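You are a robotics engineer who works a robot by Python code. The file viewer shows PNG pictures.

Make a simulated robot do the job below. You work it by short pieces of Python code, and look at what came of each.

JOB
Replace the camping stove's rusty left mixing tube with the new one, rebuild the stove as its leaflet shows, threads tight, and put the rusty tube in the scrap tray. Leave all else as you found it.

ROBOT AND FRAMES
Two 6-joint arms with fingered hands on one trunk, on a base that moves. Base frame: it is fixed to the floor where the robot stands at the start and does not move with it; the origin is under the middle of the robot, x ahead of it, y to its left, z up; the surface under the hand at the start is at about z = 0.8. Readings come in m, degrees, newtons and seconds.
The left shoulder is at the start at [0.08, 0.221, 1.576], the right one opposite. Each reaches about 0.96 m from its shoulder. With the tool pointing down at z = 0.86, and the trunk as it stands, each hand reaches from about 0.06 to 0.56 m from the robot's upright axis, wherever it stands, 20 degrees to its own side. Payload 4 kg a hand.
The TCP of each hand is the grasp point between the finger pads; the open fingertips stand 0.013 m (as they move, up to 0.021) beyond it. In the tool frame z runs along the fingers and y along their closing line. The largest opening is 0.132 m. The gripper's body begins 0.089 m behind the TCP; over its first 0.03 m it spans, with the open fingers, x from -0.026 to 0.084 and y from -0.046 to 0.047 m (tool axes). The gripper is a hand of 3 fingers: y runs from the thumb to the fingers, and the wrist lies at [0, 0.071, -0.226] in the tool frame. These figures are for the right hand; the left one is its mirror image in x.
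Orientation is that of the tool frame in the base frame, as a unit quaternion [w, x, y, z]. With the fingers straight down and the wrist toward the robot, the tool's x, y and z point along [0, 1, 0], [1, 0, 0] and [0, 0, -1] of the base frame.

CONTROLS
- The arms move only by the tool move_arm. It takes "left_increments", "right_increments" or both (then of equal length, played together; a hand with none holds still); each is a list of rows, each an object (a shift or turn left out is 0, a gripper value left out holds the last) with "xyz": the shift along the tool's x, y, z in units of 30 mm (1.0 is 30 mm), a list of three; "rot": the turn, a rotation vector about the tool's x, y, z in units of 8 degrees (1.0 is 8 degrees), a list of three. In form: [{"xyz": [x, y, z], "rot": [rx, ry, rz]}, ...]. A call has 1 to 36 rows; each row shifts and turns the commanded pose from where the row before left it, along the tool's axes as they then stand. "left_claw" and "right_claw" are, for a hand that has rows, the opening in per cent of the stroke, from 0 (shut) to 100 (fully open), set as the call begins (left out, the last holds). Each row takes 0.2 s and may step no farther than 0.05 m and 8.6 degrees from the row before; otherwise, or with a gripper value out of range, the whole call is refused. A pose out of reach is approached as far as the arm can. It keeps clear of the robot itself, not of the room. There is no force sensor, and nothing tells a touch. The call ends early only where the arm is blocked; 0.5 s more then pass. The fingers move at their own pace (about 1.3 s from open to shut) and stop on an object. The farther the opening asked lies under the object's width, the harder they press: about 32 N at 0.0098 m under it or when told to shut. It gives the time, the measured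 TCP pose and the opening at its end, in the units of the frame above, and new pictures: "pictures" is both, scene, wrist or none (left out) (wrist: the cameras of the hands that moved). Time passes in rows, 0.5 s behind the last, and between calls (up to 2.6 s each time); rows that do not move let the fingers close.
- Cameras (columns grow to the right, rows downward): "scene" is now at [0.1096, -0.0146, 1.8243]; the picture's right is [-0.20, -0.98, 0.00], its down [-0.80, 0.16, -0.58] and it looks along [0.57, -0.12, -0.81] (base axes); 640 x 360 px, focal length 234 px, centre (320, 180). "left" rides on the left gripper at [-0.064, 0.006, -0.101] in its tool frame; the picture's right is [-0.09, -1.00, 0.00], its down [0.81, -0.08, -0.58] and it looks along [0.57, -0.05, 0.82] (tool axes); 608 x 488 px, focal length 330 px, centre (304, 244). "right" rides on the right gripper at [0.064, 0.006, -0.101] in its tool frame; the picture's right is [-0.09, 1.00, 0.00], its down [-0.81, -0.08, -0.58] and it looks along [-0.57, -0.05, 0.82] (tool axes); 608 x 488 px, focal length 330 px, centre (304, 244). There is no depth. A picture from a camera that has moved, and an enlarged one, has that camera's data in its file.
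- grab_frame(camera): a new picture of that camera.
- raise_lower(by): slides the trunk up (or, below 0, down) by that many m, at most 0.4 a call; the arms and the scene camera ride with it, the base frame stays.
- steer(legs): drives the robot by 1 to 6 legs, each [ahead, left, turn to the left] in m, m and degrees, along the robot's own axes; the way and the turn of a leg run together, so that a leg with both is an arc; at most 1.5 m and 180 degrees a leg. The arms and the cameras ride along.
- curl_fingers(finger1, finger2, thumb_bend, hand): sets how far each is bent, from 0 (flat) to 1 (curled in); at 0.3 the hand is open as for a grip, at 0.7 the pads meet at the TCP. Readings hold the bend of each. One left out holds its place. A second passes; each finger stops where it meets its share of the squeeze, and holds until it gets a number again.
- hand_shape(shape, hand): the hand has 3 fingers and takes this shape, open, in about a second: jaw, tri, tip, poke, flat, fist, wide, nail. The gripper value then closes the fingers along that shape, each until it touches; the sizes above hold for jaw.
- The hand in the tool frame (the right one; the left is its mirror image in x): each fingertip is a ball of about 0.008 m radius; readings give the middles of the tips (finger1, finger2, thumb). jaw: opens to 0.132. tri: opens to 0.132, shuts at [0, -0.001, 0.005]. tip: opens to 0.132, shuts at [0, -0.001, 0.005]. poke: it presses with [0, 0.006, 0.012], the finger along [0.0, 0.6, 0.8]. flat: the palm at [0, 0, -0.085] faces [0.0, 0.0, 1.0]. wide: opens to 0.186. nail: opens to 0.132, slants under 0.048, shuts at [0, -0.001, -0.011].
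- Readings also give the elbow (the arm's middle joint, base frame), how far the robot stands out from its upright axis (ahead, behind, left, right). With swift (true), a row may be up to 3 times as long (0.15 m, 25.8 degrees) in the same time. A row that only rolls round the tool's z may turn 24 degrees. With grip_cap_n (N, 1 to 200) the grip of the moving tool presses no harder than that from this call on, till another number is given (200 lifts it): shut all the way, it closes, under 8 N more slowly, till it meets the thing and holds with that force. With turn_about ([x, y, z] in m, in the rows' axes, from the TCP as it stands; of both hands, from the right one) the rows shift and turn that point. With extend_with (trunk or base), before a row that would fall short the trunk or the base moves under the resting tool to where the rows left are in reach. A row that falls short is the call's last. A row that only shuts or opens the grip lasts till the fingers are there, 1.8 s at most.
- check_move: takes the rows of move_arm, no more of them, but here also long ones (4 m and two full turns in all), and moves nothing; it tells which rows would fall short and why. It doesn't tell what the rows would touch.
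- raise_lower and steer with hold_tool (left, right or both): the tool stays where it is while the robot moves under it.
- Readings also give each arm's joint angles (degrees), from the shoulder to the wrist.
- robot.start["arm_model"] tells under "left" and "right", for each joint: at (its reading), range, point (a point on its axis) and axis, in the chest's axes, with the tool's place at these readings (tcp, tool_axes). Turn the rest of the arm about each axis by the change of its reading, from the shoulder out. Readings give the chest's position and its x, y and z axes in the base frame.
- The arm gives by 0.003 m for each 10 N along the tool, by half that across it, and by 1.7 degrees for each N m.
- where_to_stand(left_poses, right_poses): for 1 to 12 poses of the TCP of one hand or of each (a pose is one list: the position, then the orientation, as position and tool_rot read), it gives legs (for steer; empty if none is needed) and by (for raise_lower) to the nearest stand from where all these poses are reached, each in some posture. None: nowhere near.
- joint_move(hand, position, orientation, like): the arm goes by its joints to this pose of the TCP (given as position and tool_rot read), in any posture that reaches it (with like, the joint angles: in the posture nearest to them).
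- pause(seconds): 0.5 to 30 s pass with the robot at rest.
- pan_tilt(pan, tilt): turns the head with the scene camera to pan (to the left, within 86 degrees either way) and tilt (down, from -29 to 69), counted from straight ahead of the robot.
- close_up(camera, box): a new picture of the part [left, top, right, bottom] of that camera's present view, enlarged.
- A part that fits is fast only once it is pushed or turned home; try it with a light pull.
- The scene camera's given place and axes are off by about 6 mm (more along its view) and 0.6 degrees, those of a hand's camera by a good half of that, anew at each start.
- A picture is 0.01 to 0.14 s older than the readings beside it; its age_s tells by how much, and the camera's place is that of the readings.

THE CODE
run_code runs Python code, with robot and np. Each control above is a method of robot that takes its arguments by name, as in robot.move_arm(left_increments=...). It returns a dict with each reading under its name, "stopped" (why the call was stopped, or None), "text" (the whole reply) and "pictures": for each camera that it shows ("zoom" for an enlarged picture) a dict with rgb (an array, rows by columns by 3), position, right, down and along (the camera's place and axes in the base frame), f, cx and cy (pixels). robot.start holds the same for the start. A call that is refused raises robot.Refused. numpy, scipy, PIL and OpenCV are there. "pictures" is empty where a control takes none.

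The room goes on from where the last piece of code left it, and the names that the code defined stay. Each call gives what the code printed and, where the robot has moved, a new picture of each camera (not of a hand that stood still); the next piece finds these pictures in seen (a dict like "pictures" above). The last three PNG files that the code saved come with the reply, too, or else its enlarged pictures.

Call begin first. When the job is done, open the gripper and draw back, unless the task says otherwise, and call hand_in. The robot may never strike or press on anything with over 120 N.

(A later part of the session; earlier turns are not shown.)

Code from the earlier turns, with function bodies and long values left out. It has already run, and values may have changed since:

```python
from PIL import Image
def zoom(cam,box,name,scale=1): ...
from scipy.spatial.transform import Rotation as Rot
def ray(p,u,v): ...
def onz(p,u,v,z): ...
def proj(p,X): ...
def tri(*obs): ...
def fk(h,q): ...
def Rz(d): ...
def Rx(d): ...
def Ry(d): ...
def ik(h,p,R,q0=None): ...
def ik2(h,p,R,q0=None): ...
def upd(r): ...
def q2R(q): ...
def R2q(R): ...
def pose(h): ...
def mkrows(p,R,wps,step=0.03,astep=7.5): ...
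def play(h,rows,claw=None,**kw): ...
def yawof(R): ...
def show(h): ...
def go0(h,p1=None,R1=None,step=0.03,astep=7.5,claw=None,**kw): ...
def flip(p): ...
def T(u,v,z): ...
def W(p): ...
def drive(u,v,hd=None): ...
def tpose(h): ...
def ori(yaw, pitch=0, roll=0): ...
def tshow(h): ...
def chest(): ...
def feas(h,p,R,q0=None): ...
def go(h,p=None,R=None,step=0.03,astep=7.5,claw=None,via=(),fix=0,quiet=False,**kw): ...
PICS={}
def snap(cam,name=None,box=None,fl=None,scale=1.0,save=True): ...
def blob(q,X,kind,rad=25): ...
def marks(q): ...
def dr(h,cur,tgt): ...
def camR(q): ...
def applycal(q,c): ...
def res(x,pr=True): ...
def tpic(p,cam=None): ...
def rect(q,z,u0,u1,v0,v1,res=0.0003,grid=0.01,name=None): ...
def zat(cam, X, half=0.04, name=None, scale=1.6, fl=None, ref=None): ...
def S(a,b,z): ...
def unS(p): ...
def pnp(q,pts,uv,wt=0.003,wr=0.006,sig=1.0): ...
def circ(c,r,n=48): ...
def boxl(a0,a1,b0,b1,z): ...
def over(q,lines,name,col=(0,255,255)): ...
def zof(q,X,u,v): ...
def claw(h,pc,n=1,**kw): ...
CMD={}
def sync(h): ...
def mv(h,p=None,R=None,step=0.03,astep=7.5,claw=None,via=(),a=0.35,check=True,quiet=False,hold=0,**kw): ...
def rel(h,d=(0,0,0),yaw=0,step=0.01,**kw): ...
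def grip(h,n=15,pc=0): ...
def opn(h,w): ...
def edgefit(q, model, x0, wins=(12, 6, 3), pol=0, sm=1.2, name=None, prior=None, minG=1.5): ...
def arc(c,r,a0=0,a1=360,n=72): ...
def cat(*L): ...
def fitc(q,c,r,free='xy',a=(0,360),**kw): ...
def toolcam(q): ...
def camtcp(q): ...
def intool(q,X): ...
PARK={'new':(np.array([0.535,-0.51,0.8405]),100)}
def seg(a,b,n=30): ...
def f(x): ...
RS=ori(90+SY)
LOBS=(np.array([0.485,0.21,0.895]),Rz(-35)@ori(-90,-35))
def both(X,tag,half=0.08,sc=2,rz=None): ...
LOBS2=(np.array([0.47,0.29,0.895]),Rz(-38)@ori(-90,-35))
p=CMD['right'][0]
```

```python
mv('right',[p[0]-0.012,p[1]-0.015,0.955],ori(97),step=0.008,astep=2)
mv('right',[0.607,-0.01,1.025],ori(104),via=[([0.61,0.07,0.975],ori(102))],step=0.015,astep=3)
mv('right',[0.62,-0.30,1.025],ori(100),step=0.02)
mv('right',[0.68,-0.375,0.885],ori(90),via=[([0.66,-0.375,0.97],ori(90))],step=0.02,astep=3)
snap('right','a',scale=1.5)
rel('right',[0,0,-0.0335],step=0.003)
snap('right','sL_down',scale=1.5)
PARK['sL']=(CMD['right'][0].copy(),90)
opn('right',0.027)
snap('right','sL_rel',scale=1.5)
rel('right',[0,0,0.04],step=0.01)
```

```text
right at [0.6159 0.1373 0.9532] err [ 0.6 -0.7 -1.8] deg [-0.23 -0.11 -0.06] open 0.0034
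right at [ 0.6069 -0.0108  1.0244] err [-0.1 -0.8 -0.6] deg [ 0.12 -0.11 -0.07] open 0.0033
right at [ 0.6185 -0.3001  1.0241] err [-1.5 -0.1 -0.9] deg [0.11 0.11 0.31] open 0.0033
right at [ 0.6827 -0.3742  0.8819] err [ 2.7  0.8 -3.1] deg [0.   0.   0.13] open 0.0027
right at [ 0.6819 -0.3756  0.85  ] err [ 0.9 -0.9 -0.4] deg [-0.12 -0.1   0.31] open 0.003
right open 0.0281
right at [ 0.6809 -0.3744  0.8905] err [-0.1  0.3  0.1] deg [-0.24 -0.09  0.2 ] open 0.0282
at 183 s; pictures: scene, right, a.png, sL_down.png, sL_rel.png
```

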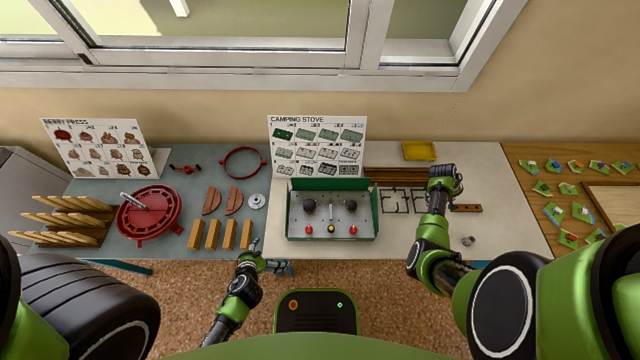

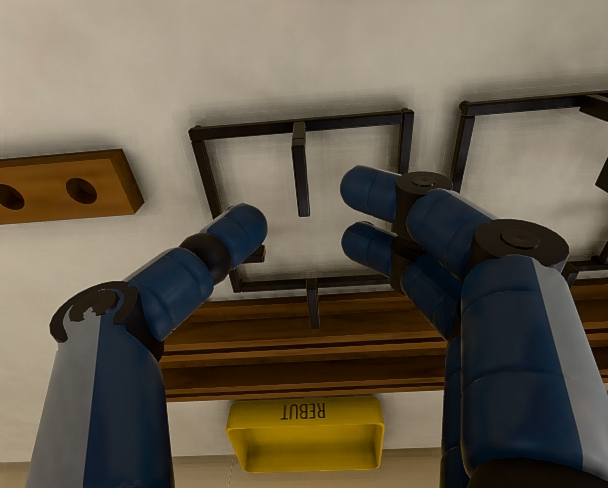

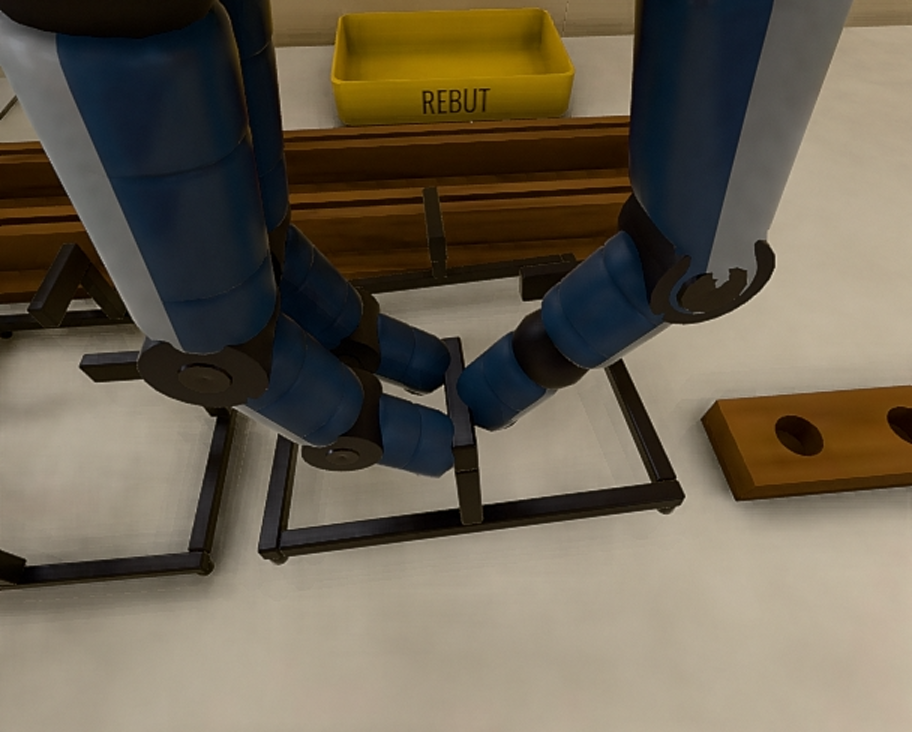

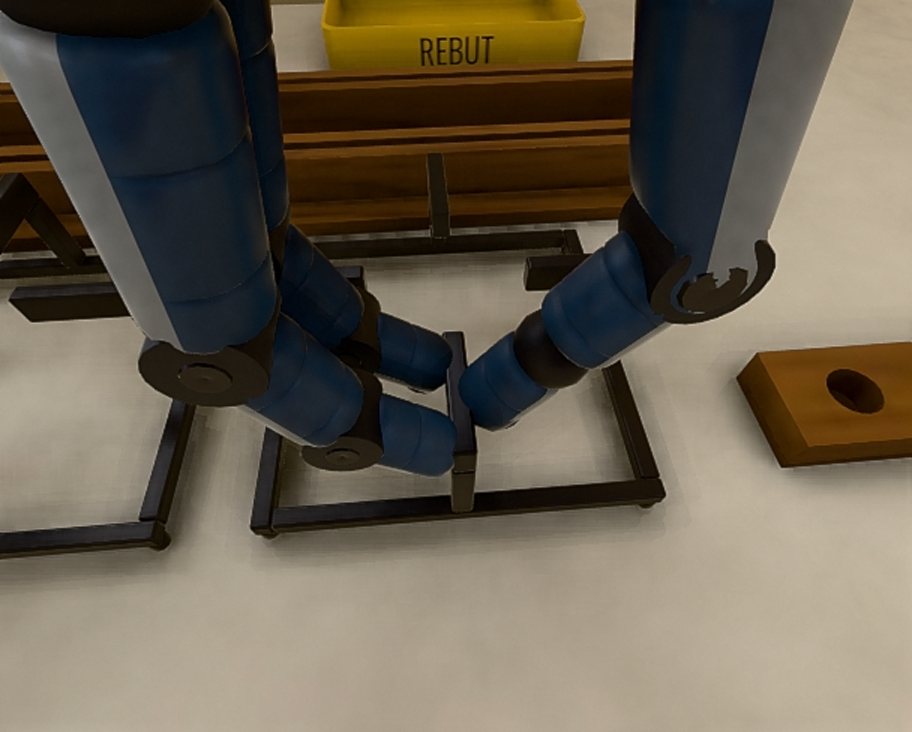

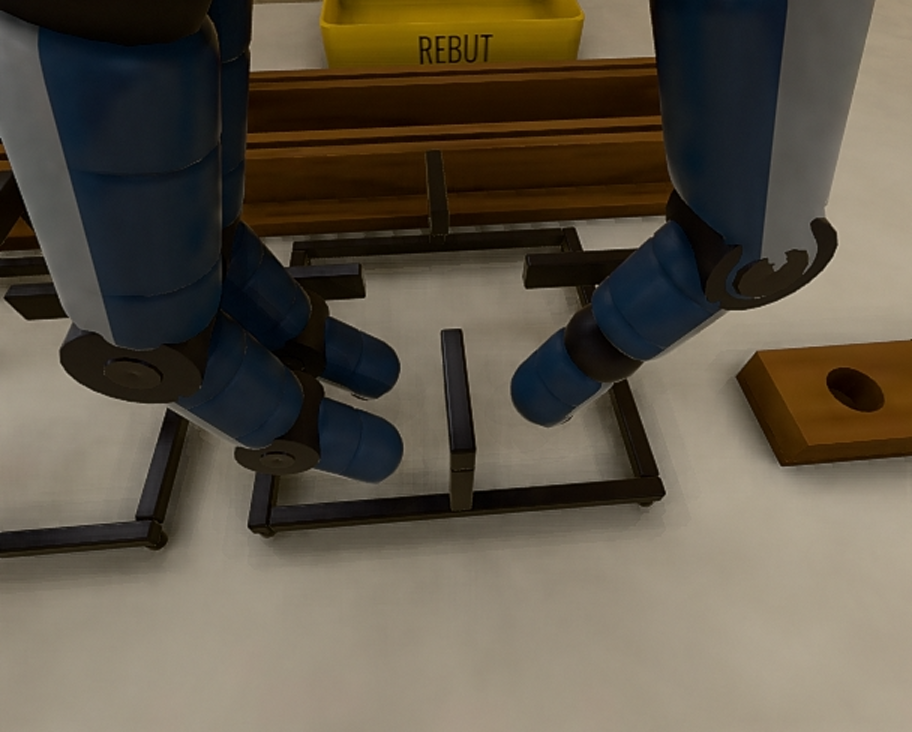

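```python
mv('right',[0.60,-0.02,0.99],ori(110),via=[([0.62,-0.30,0.99],ori(100))],claw=100)
mv('left',*LOBS)
pl1=snap('right','pl1',scale=2)
mv('right',[0.60,0.09,0.97],ori(110)); pl2=snap('right','pl2',scale=2,save=False)
mv('right',[0.64,0.0,1.0],ori(175)); pl3=snap('right','pl3',scale=2,fl=True)
HOL=[(0.025+sa*.057,sb*.09+sc*.057) for sa in(-1,1) for sb in(-1,1) for sc in(-1,1)]
for q in (pl1,pl2,pl3):
    for a,b in HOL:
        try:
            c,e=fitc(q,S(a,b,.8505),0.004,'xyr',wins=(7,4,2))
            if e[1]>0.7: print((round(a,3),round(b,3)),np.round((unS(c[:3])[:2]-[a,b])*1000,1),round(c[3]*1000,2),e)
        except Exception as ex: pass
    print()
mv('right',S(-.076,-.09,0.93),RS,claw=23)
mv('right',S(-.076,-.09,0.895),RS,step=0.015)
snap('right','a',scale=2)
```

```text
right at [ 0.5975 -0.0206  0.9906] err [-2.5 -0.6  0.6] deg [ 0.12 -0.1   0.07] open 0.1305
left at [0.4853 0.2094 0.8947] err [ 0.3 -0.6 -0.3] deg [-0.21 -0.2  -0.17] open 0.1321
right at [0.6002 0.092  0.9704] err [0.2 2.  0.4] deg [-0.22 -0.13 -0.18] open 0.1305
right at [ 0.6411 -0.0019  0.9992] err [ 1.1 -1.9 -0.8] deg [-0.07  0.09  0.31] open 0.1305
(-0.032, -0.147) [-0.4  0.3] 4.14 (0.11, 1.0)
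(-0.032, -0.033) [-0.5 -0.4] 4.09 (0.07, 1.0)
(-0.032, 0.033) [-0.5 -1. ] 4.04 (0.1, 1.0)
(0.082, -0.147) [-1.4  0.3] 4.05 (0.16, 1.0)
(0.082, -0.033) [-1.6 -0.8] 4.06 (0.15, 1.0)
(0.082, 0.033) [-1.5 -1.3] 4.19 (0.17, 1.0)
(0.082, 0.147) [-1.8 -2.7] 4.02 (0.14, 1.0)

(-0.032, -0.147) [0.1 0.3] 4.16 (0.21, 1.0)
(-0.032, -0.033) [-0.1  0. ] 4.13 (0.13, 1.0)
(-0.032, 0.033) [-0.2 -0.4] 4.15 (0.11, 1.0)
(-0.032, 0.147) [-0.5 -1.3] 4.14 (0.11, 1.0)
(0.082, -0.147) [-0.5  0.7] 4.08 (0.18, 1.0)
(0.082, -0.033) [-1.1  0.2] 4.08 (0.11, 0.96)
(0.082, 0.033) [-1.4 -0.4] 4.11 (0.13, 1.0)
(0.082, 0.147) [-1.7 -1.4] 4.12 (0.14, 1.0)

numpy/_core/fromnumeric.py:3860: RuntimeWarning: Mean of empty slice.
  return _methods._mean(a, axis=axis, dtype=dtype,
numpy/_core/_methods.py:144: RuntimeWarning: invalid value encountered in scalar divide
  ret = ret.dtype.type(ret / rcount)
(-0.032, -0.033) [-0.4 -0.8] 4.01 (0.18, 1.0)
(-0.032, 0.033) [-0.4 -1.2] 3.94 (0.14, 1.0)
(-0.032, 0.147) [-0.4 -2.3] 3.85 (0.21, 1.0)
(0.082, -0.147) [-0.7 -0.4] 4.22 (0.12, 0.79)
(0.082, -0.033) [-0.9 -0.9] 4.16 (0.13, 1.0)
(0.082, 0.033) [-1.  -1.2] 4.03 (0.12, 1.0)
(0.082, 0.147) [-1.1 -2. ] 3.94 (0.11, 1.0)

right at [ 0.5688 -0.0255  0.9289] err [-0.7  0.6 -1.1] deg [ 0.09 -0.24 -0.22] open 0.0301
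right at [ 0.5693 -0.026   0.8953] err [-0.2  0.1  0.3] deg [-0.11  0.01 -0.22] open 0.0301
at 197 s; pictures: scene, right, left, pl1.png, pl3.png, a.png
```

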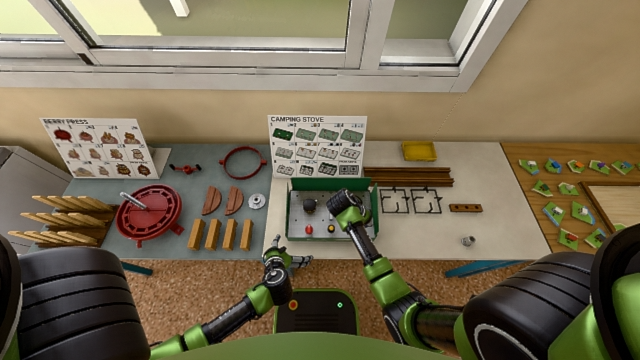

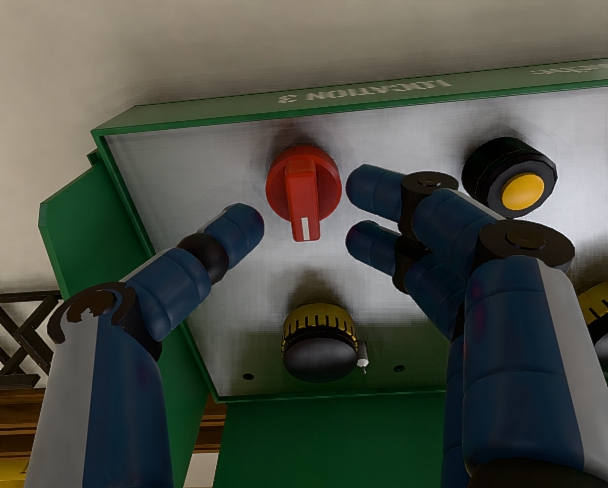

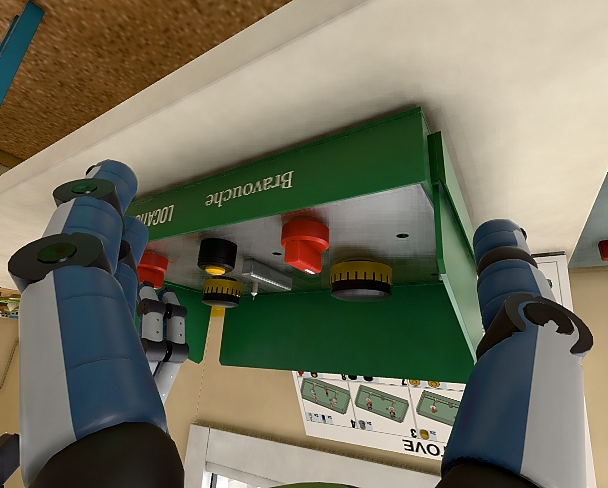

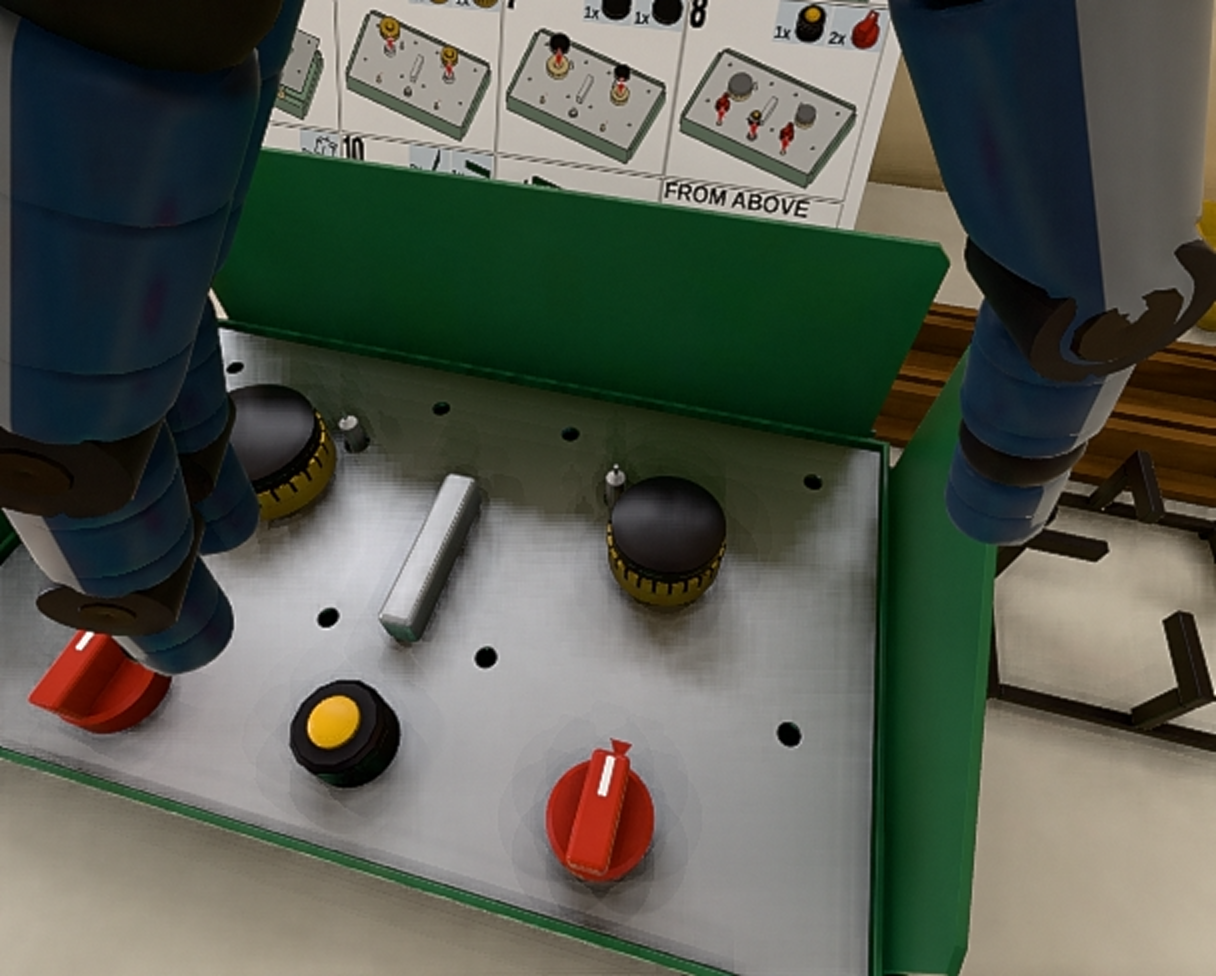

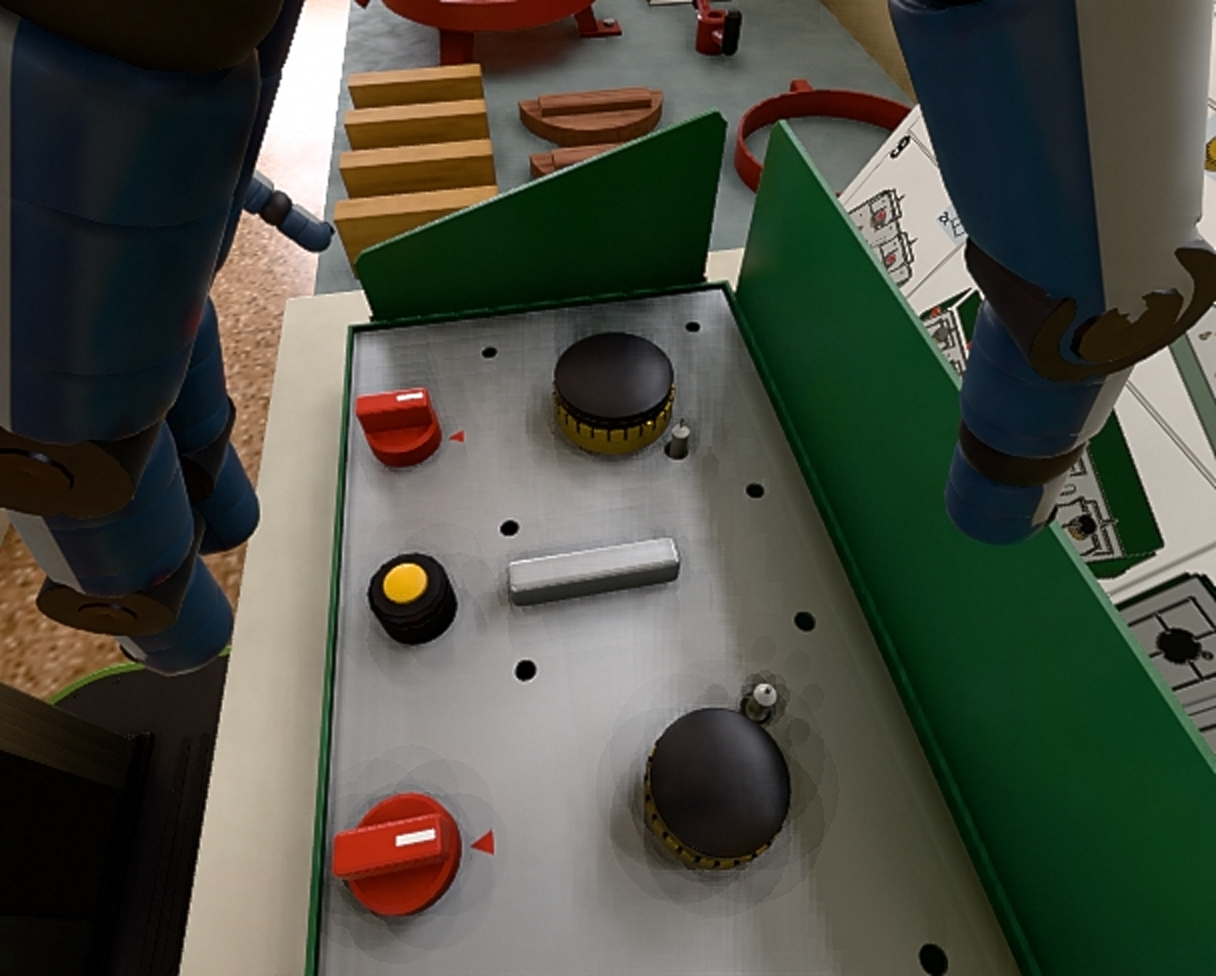

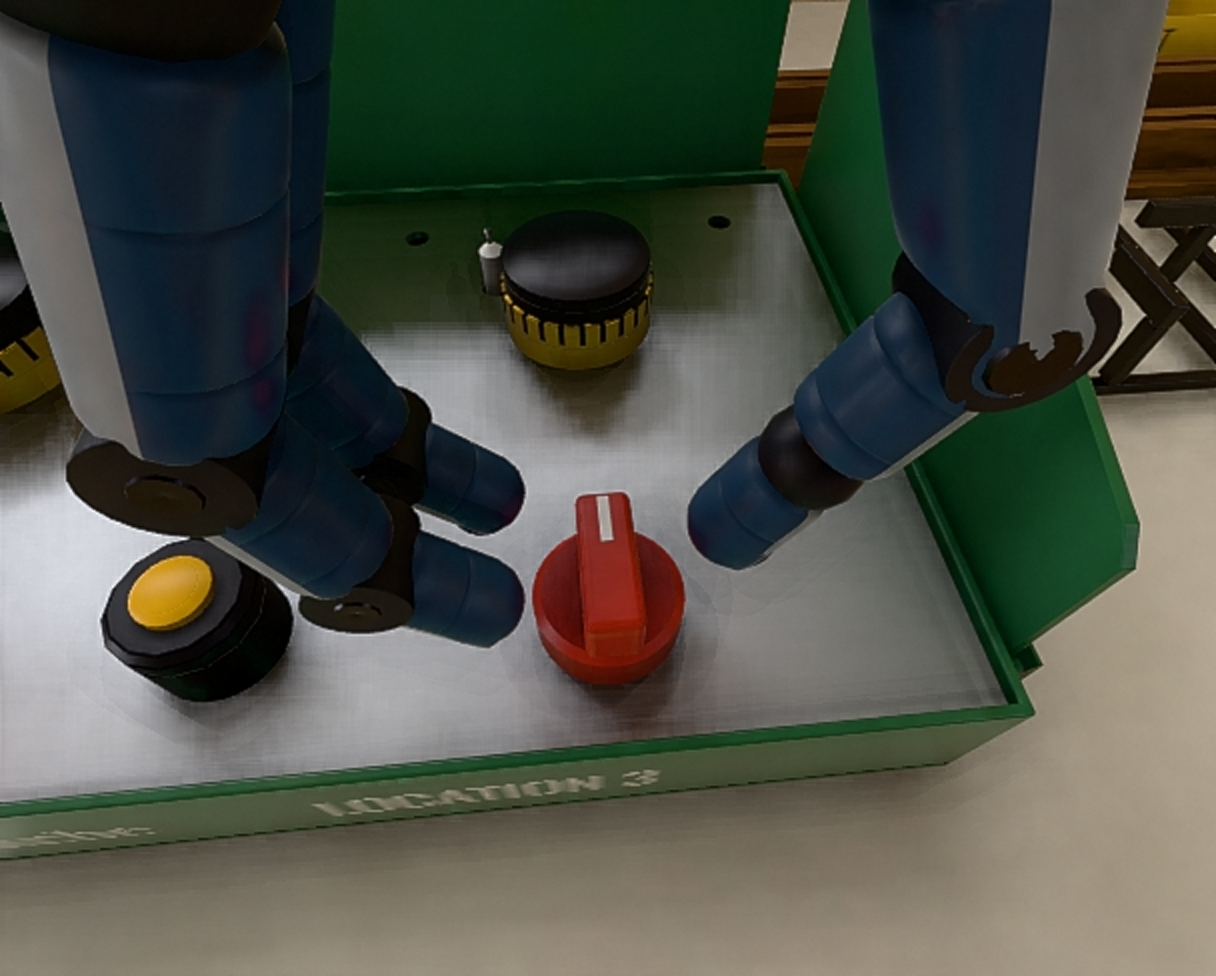

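```python
import warnings; warnings.filterwarnings('ignore')
ZP=0.849
def camfit(q,P,Tn,wins=(8,4,2),wt=0.0012,wr=0.0025,name=None,minG=2.0,pol=0):
    c0=q['position'].copy()
    def model(x):
        R=Rot.from_rotvec(x[3:]).as_matrix(); return (P-c0)@R.T+c0+x[:3],Tn@R.T
    x,e=edgefit(q,model,np.zeros(6),wins=wins,prior=[wt]*3+[wr]*3,name=name,minG=minG,pol=pol)
    R=Rot.from_rotvec(x[3:]).as_matrix(); o=dict(q); o['position']=c0-R.T@x[:3]
    for k in('right','down','along'): o[k]=R.T@q[k]
    return o,x,e
def holes(): return cat(*[arc(S(a,b,ZP),0.0041,n=24) for a,b in HOL])
PL=[]
for q in (pl1,pl2,pl3):
    o,x,e=camfit(q,*holes(),wt=0.003,wr=0.005); PL.append(o); print(x[:3]*1000,np.degrees(x[3:]),e)
rect(PL[0],0.8515,0.525,0.60,-0.13,-0.02,res=0.0001,grid=0.005,name='a')
rect(PL[2],0.8515,0.525,0.60,-0.06,0.05,res=0.0001,grid=0.005,name='b')
rect(PL[1],0.8515,0.525,0.60,0.15,0.26,res=0.0001,grid=0.005,name='c')
print(S(-.108,-.178,0),S(-.108,.178,0))
```

```text
[0.6965 0.8289 0.2585] [-0.1659  0.1678 -0.0549] (0.16, 0.88)
[0.8838 0.4321 0.3442] [-0.1935  0.163   0.0544] (0.22, 0.99)
[-0.6297  0.2311  0.6321] [-0.1506 -0.0428  0.0085] (0.24, 0.85)
[ 0.538  -0.1144  0.    ] [0.5358 0.2416 0.    ]
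at 197 s; pictures: a.png, b.png, c.png
```

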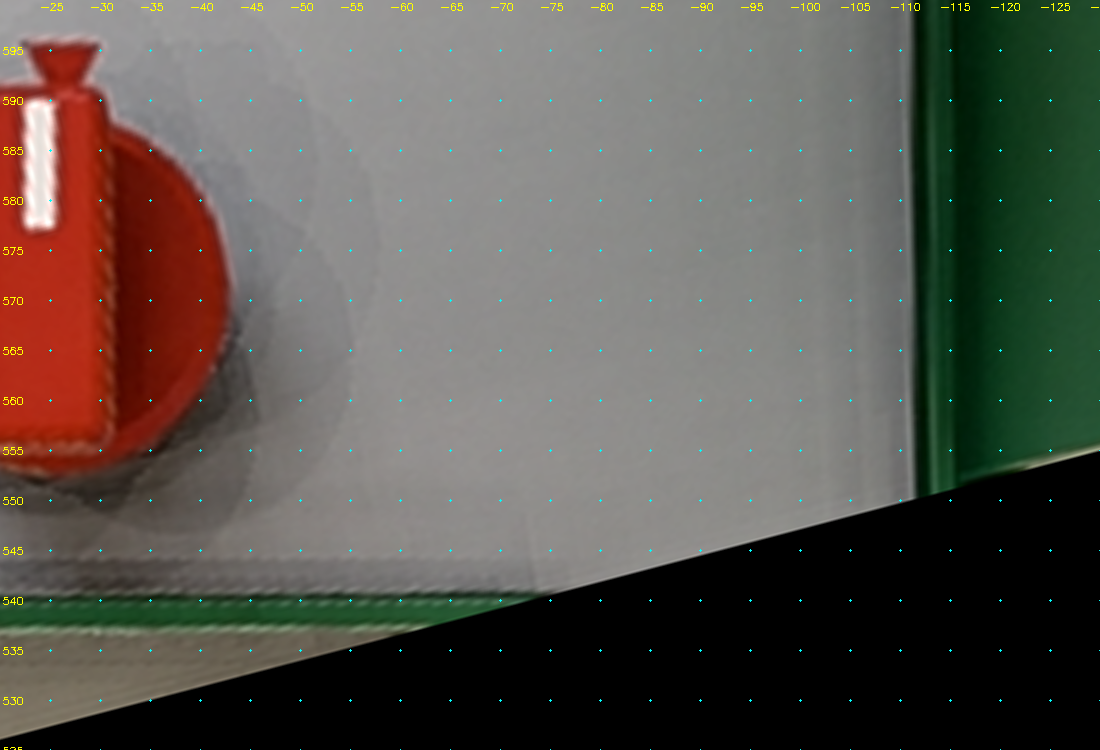

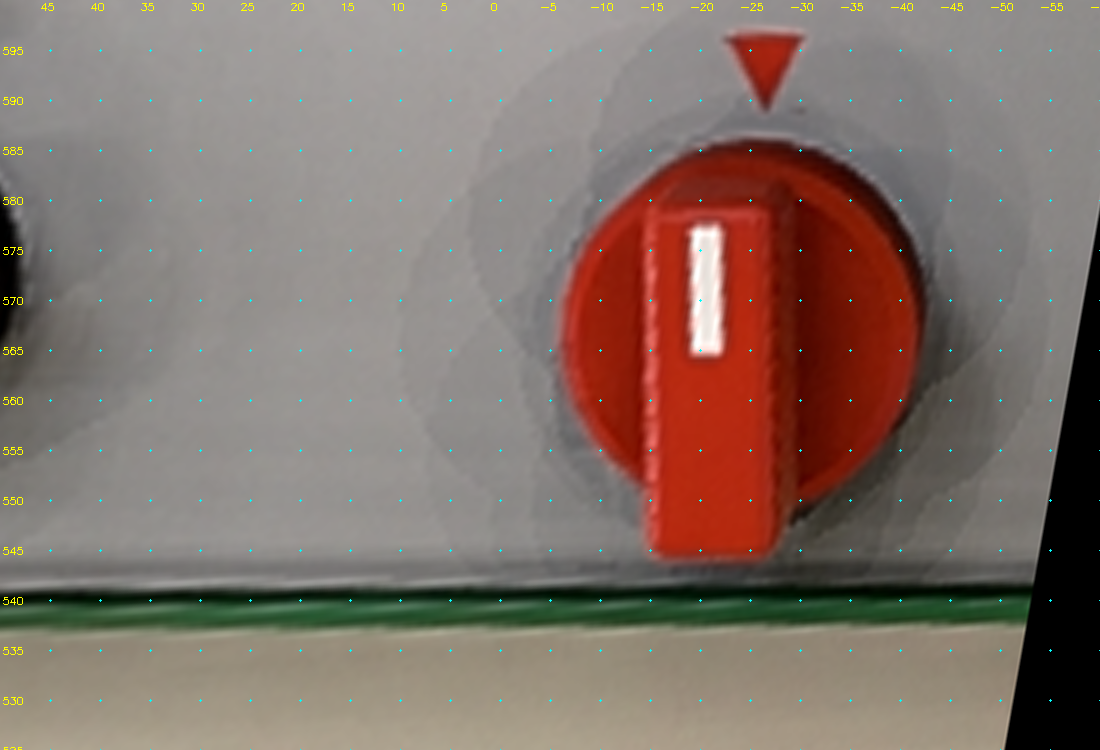

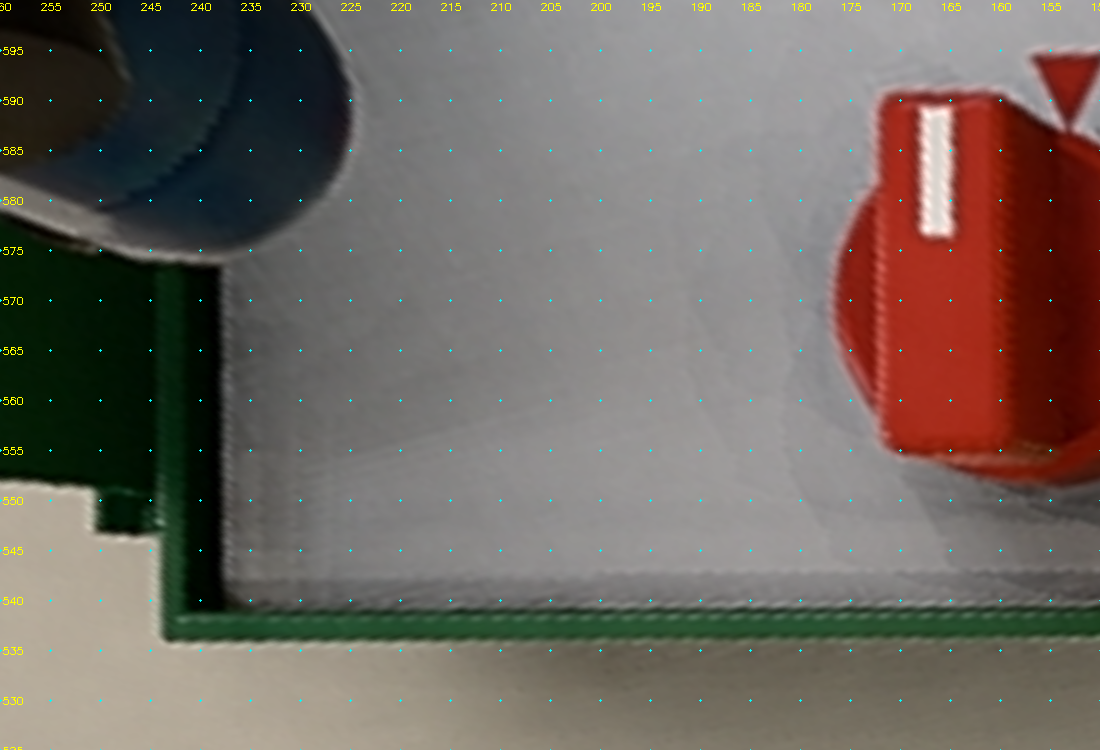

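```python
q=PICS['a']; b=blob(q,S(-.0676,-.09,.8805),'w',45); X=onz(q,b[0],b[1],0.8805); print(unS(X),intool(q,X))
mv('right',S(-.076,-.09,0.8785),RS,step=0.006)
q=snap('right','kR_open',scale=2,save=False); b=blob(q,S(-.0676,-.09,.8805),'w',55); X=onz(q,b[0],b[1],0.8805); print(unS(X),intool(q,X))
grip('right',30)
snap('right','kR_grip',scale=2); zat('left',S(-.076,-.09,0.87),0.05,'kR_grip_l',1.5,)
rel('right',[0,0,0.003],step=0.001)
zat('left',S(-.076,-.09,0.87),0.05,'kR_3_l',1.5)
```

```text
[-0.0675 -0.0901  0.8805] [-0.0099  0.0008  0.0149]
right at [ 0.5691 -0.0264  0.88  ] err [-0.3 -0.2  1.5] deg [-0.09  0.24  0.35] open 0.0301
[-0.0669 -0.0893  0.8805] [-0.0084  0.0009 -0.0007]
right grip open 0.0069 [0.68, 0.68, 0.68] [[0.0121, 0.0118, 0.0051], [-0.0121, 0.0112, 0.0049], [-0.0001, -0.0119, 0.0042]]
right at [ 0.5688 -0.0266  0.8798] err [-0.6 -0.4 -2.2] deg [0.06 0.26 0.23] open 0.0069
at 201 s; pictures: scene, right, kR_grip.png, kR_grip_l.png, kR_3_l.png
```

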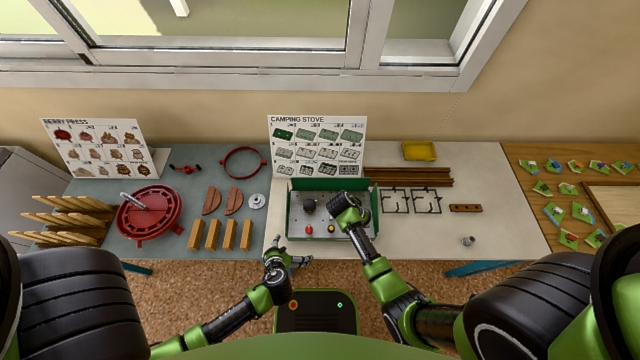

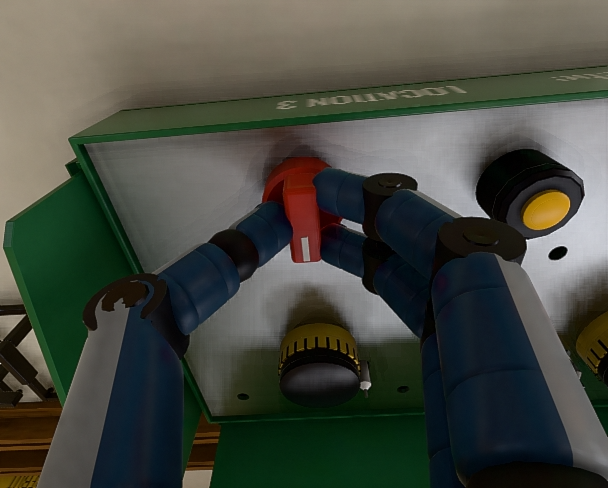

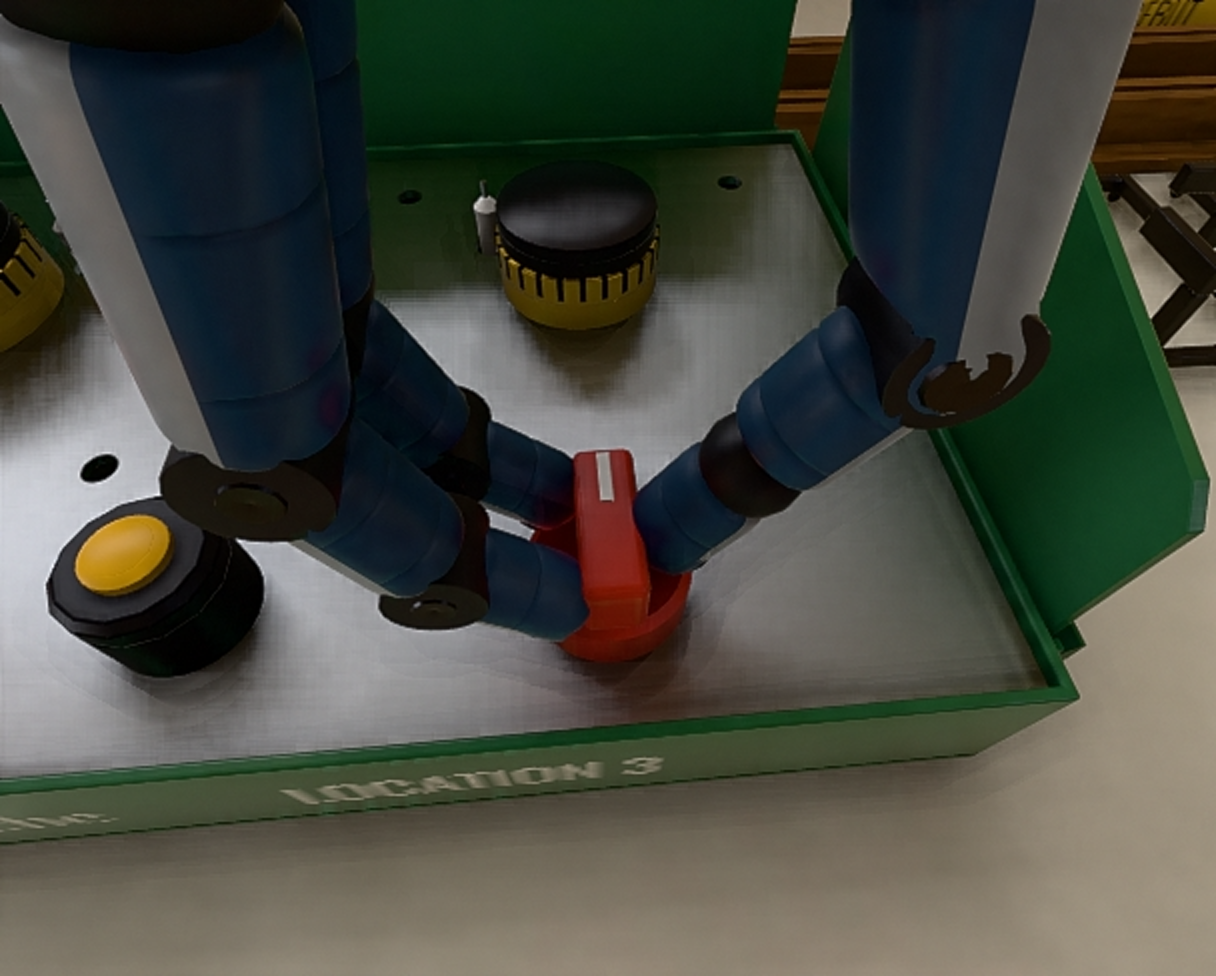

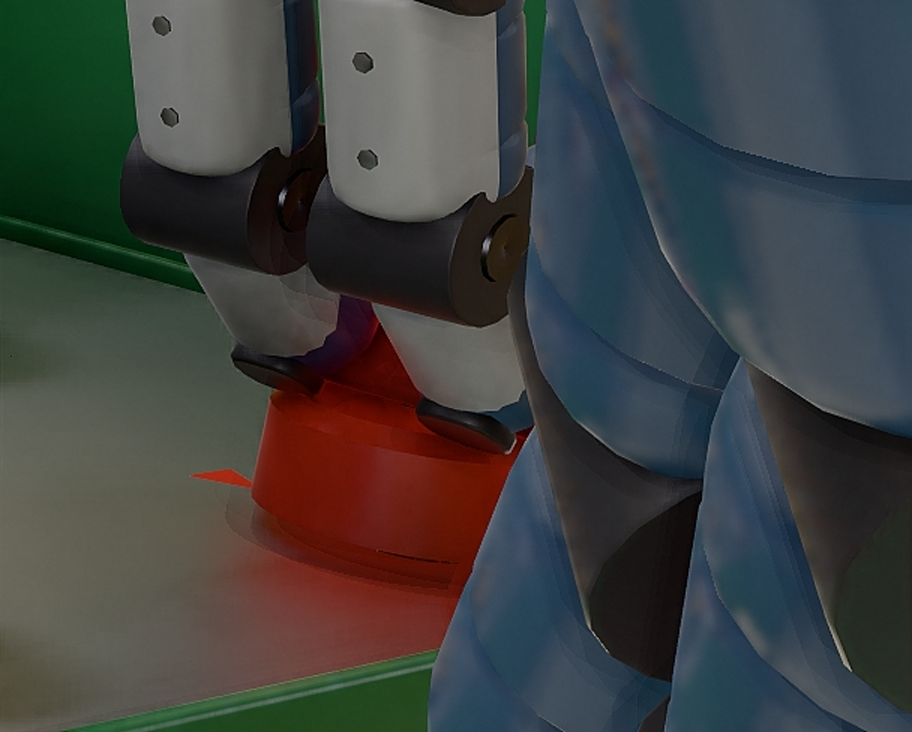

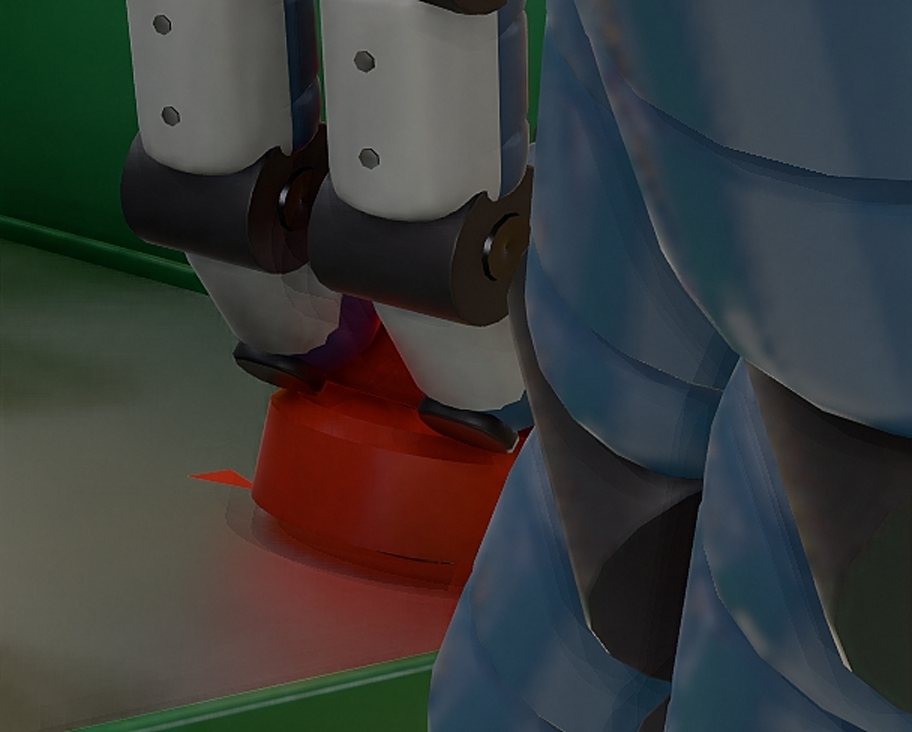

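```python
ims=[]
for i in range(3):
    rel('right',[0,0,0.002],step=0.001)
    q=zat('left',S(-.076,-.07,0.86),0.07,None,1.1); ims.append(q['rgb'])
    p,_=tpose('right')
    if CMD['right'][0][2]-p[2]<0.0015: break
Image.fromarray(np.hstack(ims)).save('a.png')
snap('right','b',scale=2)
```

```text
right at [ 0.5704 -0.0262  0.885 ] err [1. 0. 1.] deg [-0.07  0.04  0.23] open 0.0072
at 203 s; pictures: scene, right, a.png, b.png
```

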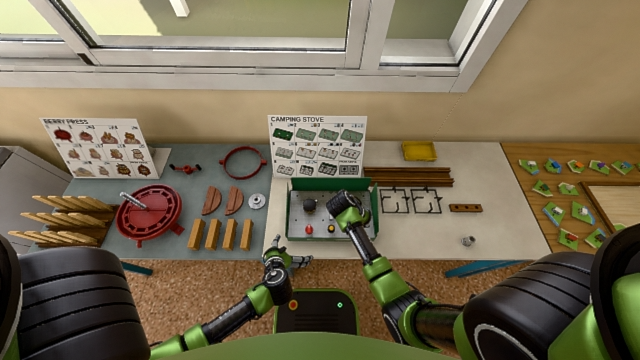

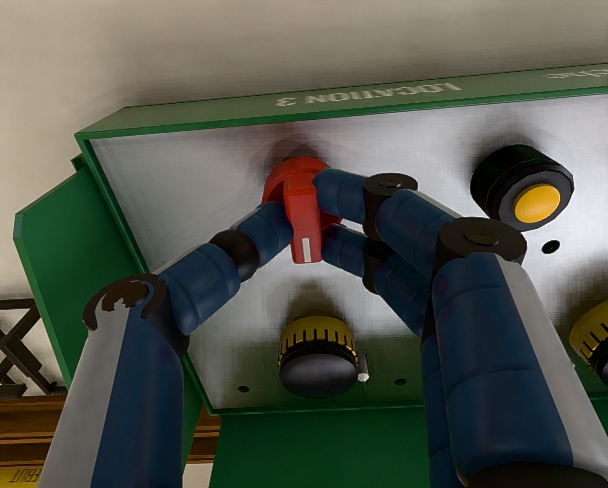

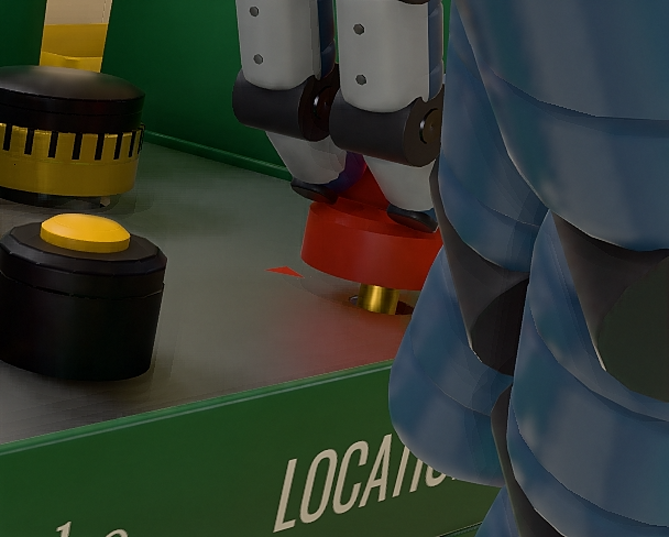

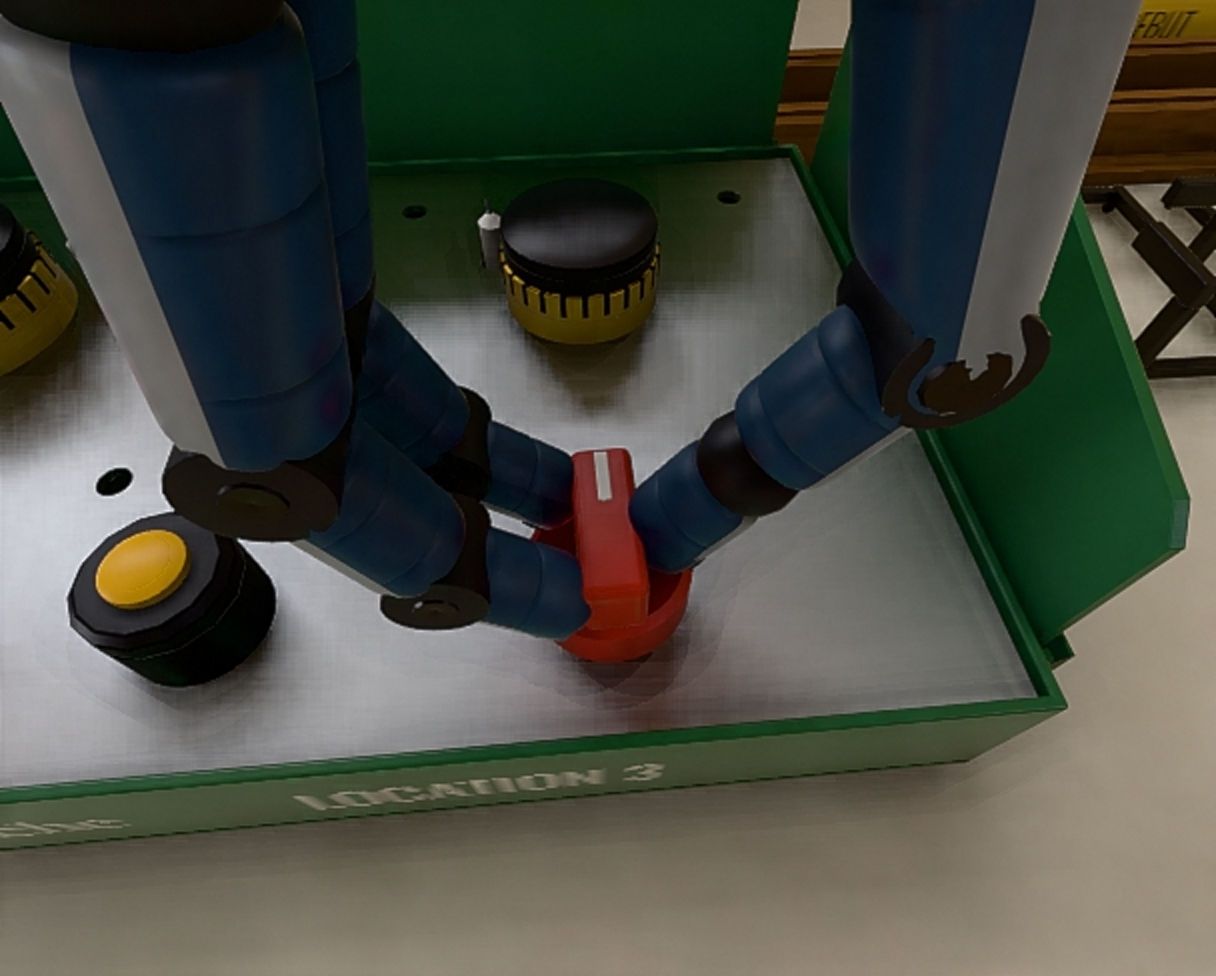

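```python
rel('right',[0,0,0.007],step=0.002)
snap('right','kR_12',scale=2,save=False); zat('left',S(-.076,-.09,0.865),0.05,'kR_12_l',1.5)
rel('right',[0,0,0.015],step=0.003)
snap('right','kR_27',scale=2,save=False); zat('left',S(-.076,-.09,0.865),0.05,'kR_27_l',1.5)
mv('right',[0.56,-0.03,0.96],RS,step=0.015)
zat('right',S(-.076,-.09,0.855),0.03,'a',1.5)
```

```text
right at [ 0.57   -0.0257  0.8906] err [ 0.6  0.5 -0.4] deg [-0.06  0.15  0.23] open 0.0072
right at [ 0.5697 -0.0261  0.9046] err [ 0.3  0.2 -1.4] deg [-0.06  0.15  0.23] open 0.0072
right at [ 0.5604 -0.031   0.9594] err [ 0.4 -1.  -0.6] deg [-0.11  0.01 -0.11] open 0.0072
at 206 s; pictures: scene, right, kR_12_l.png, kR_27_l.png, a.png
```

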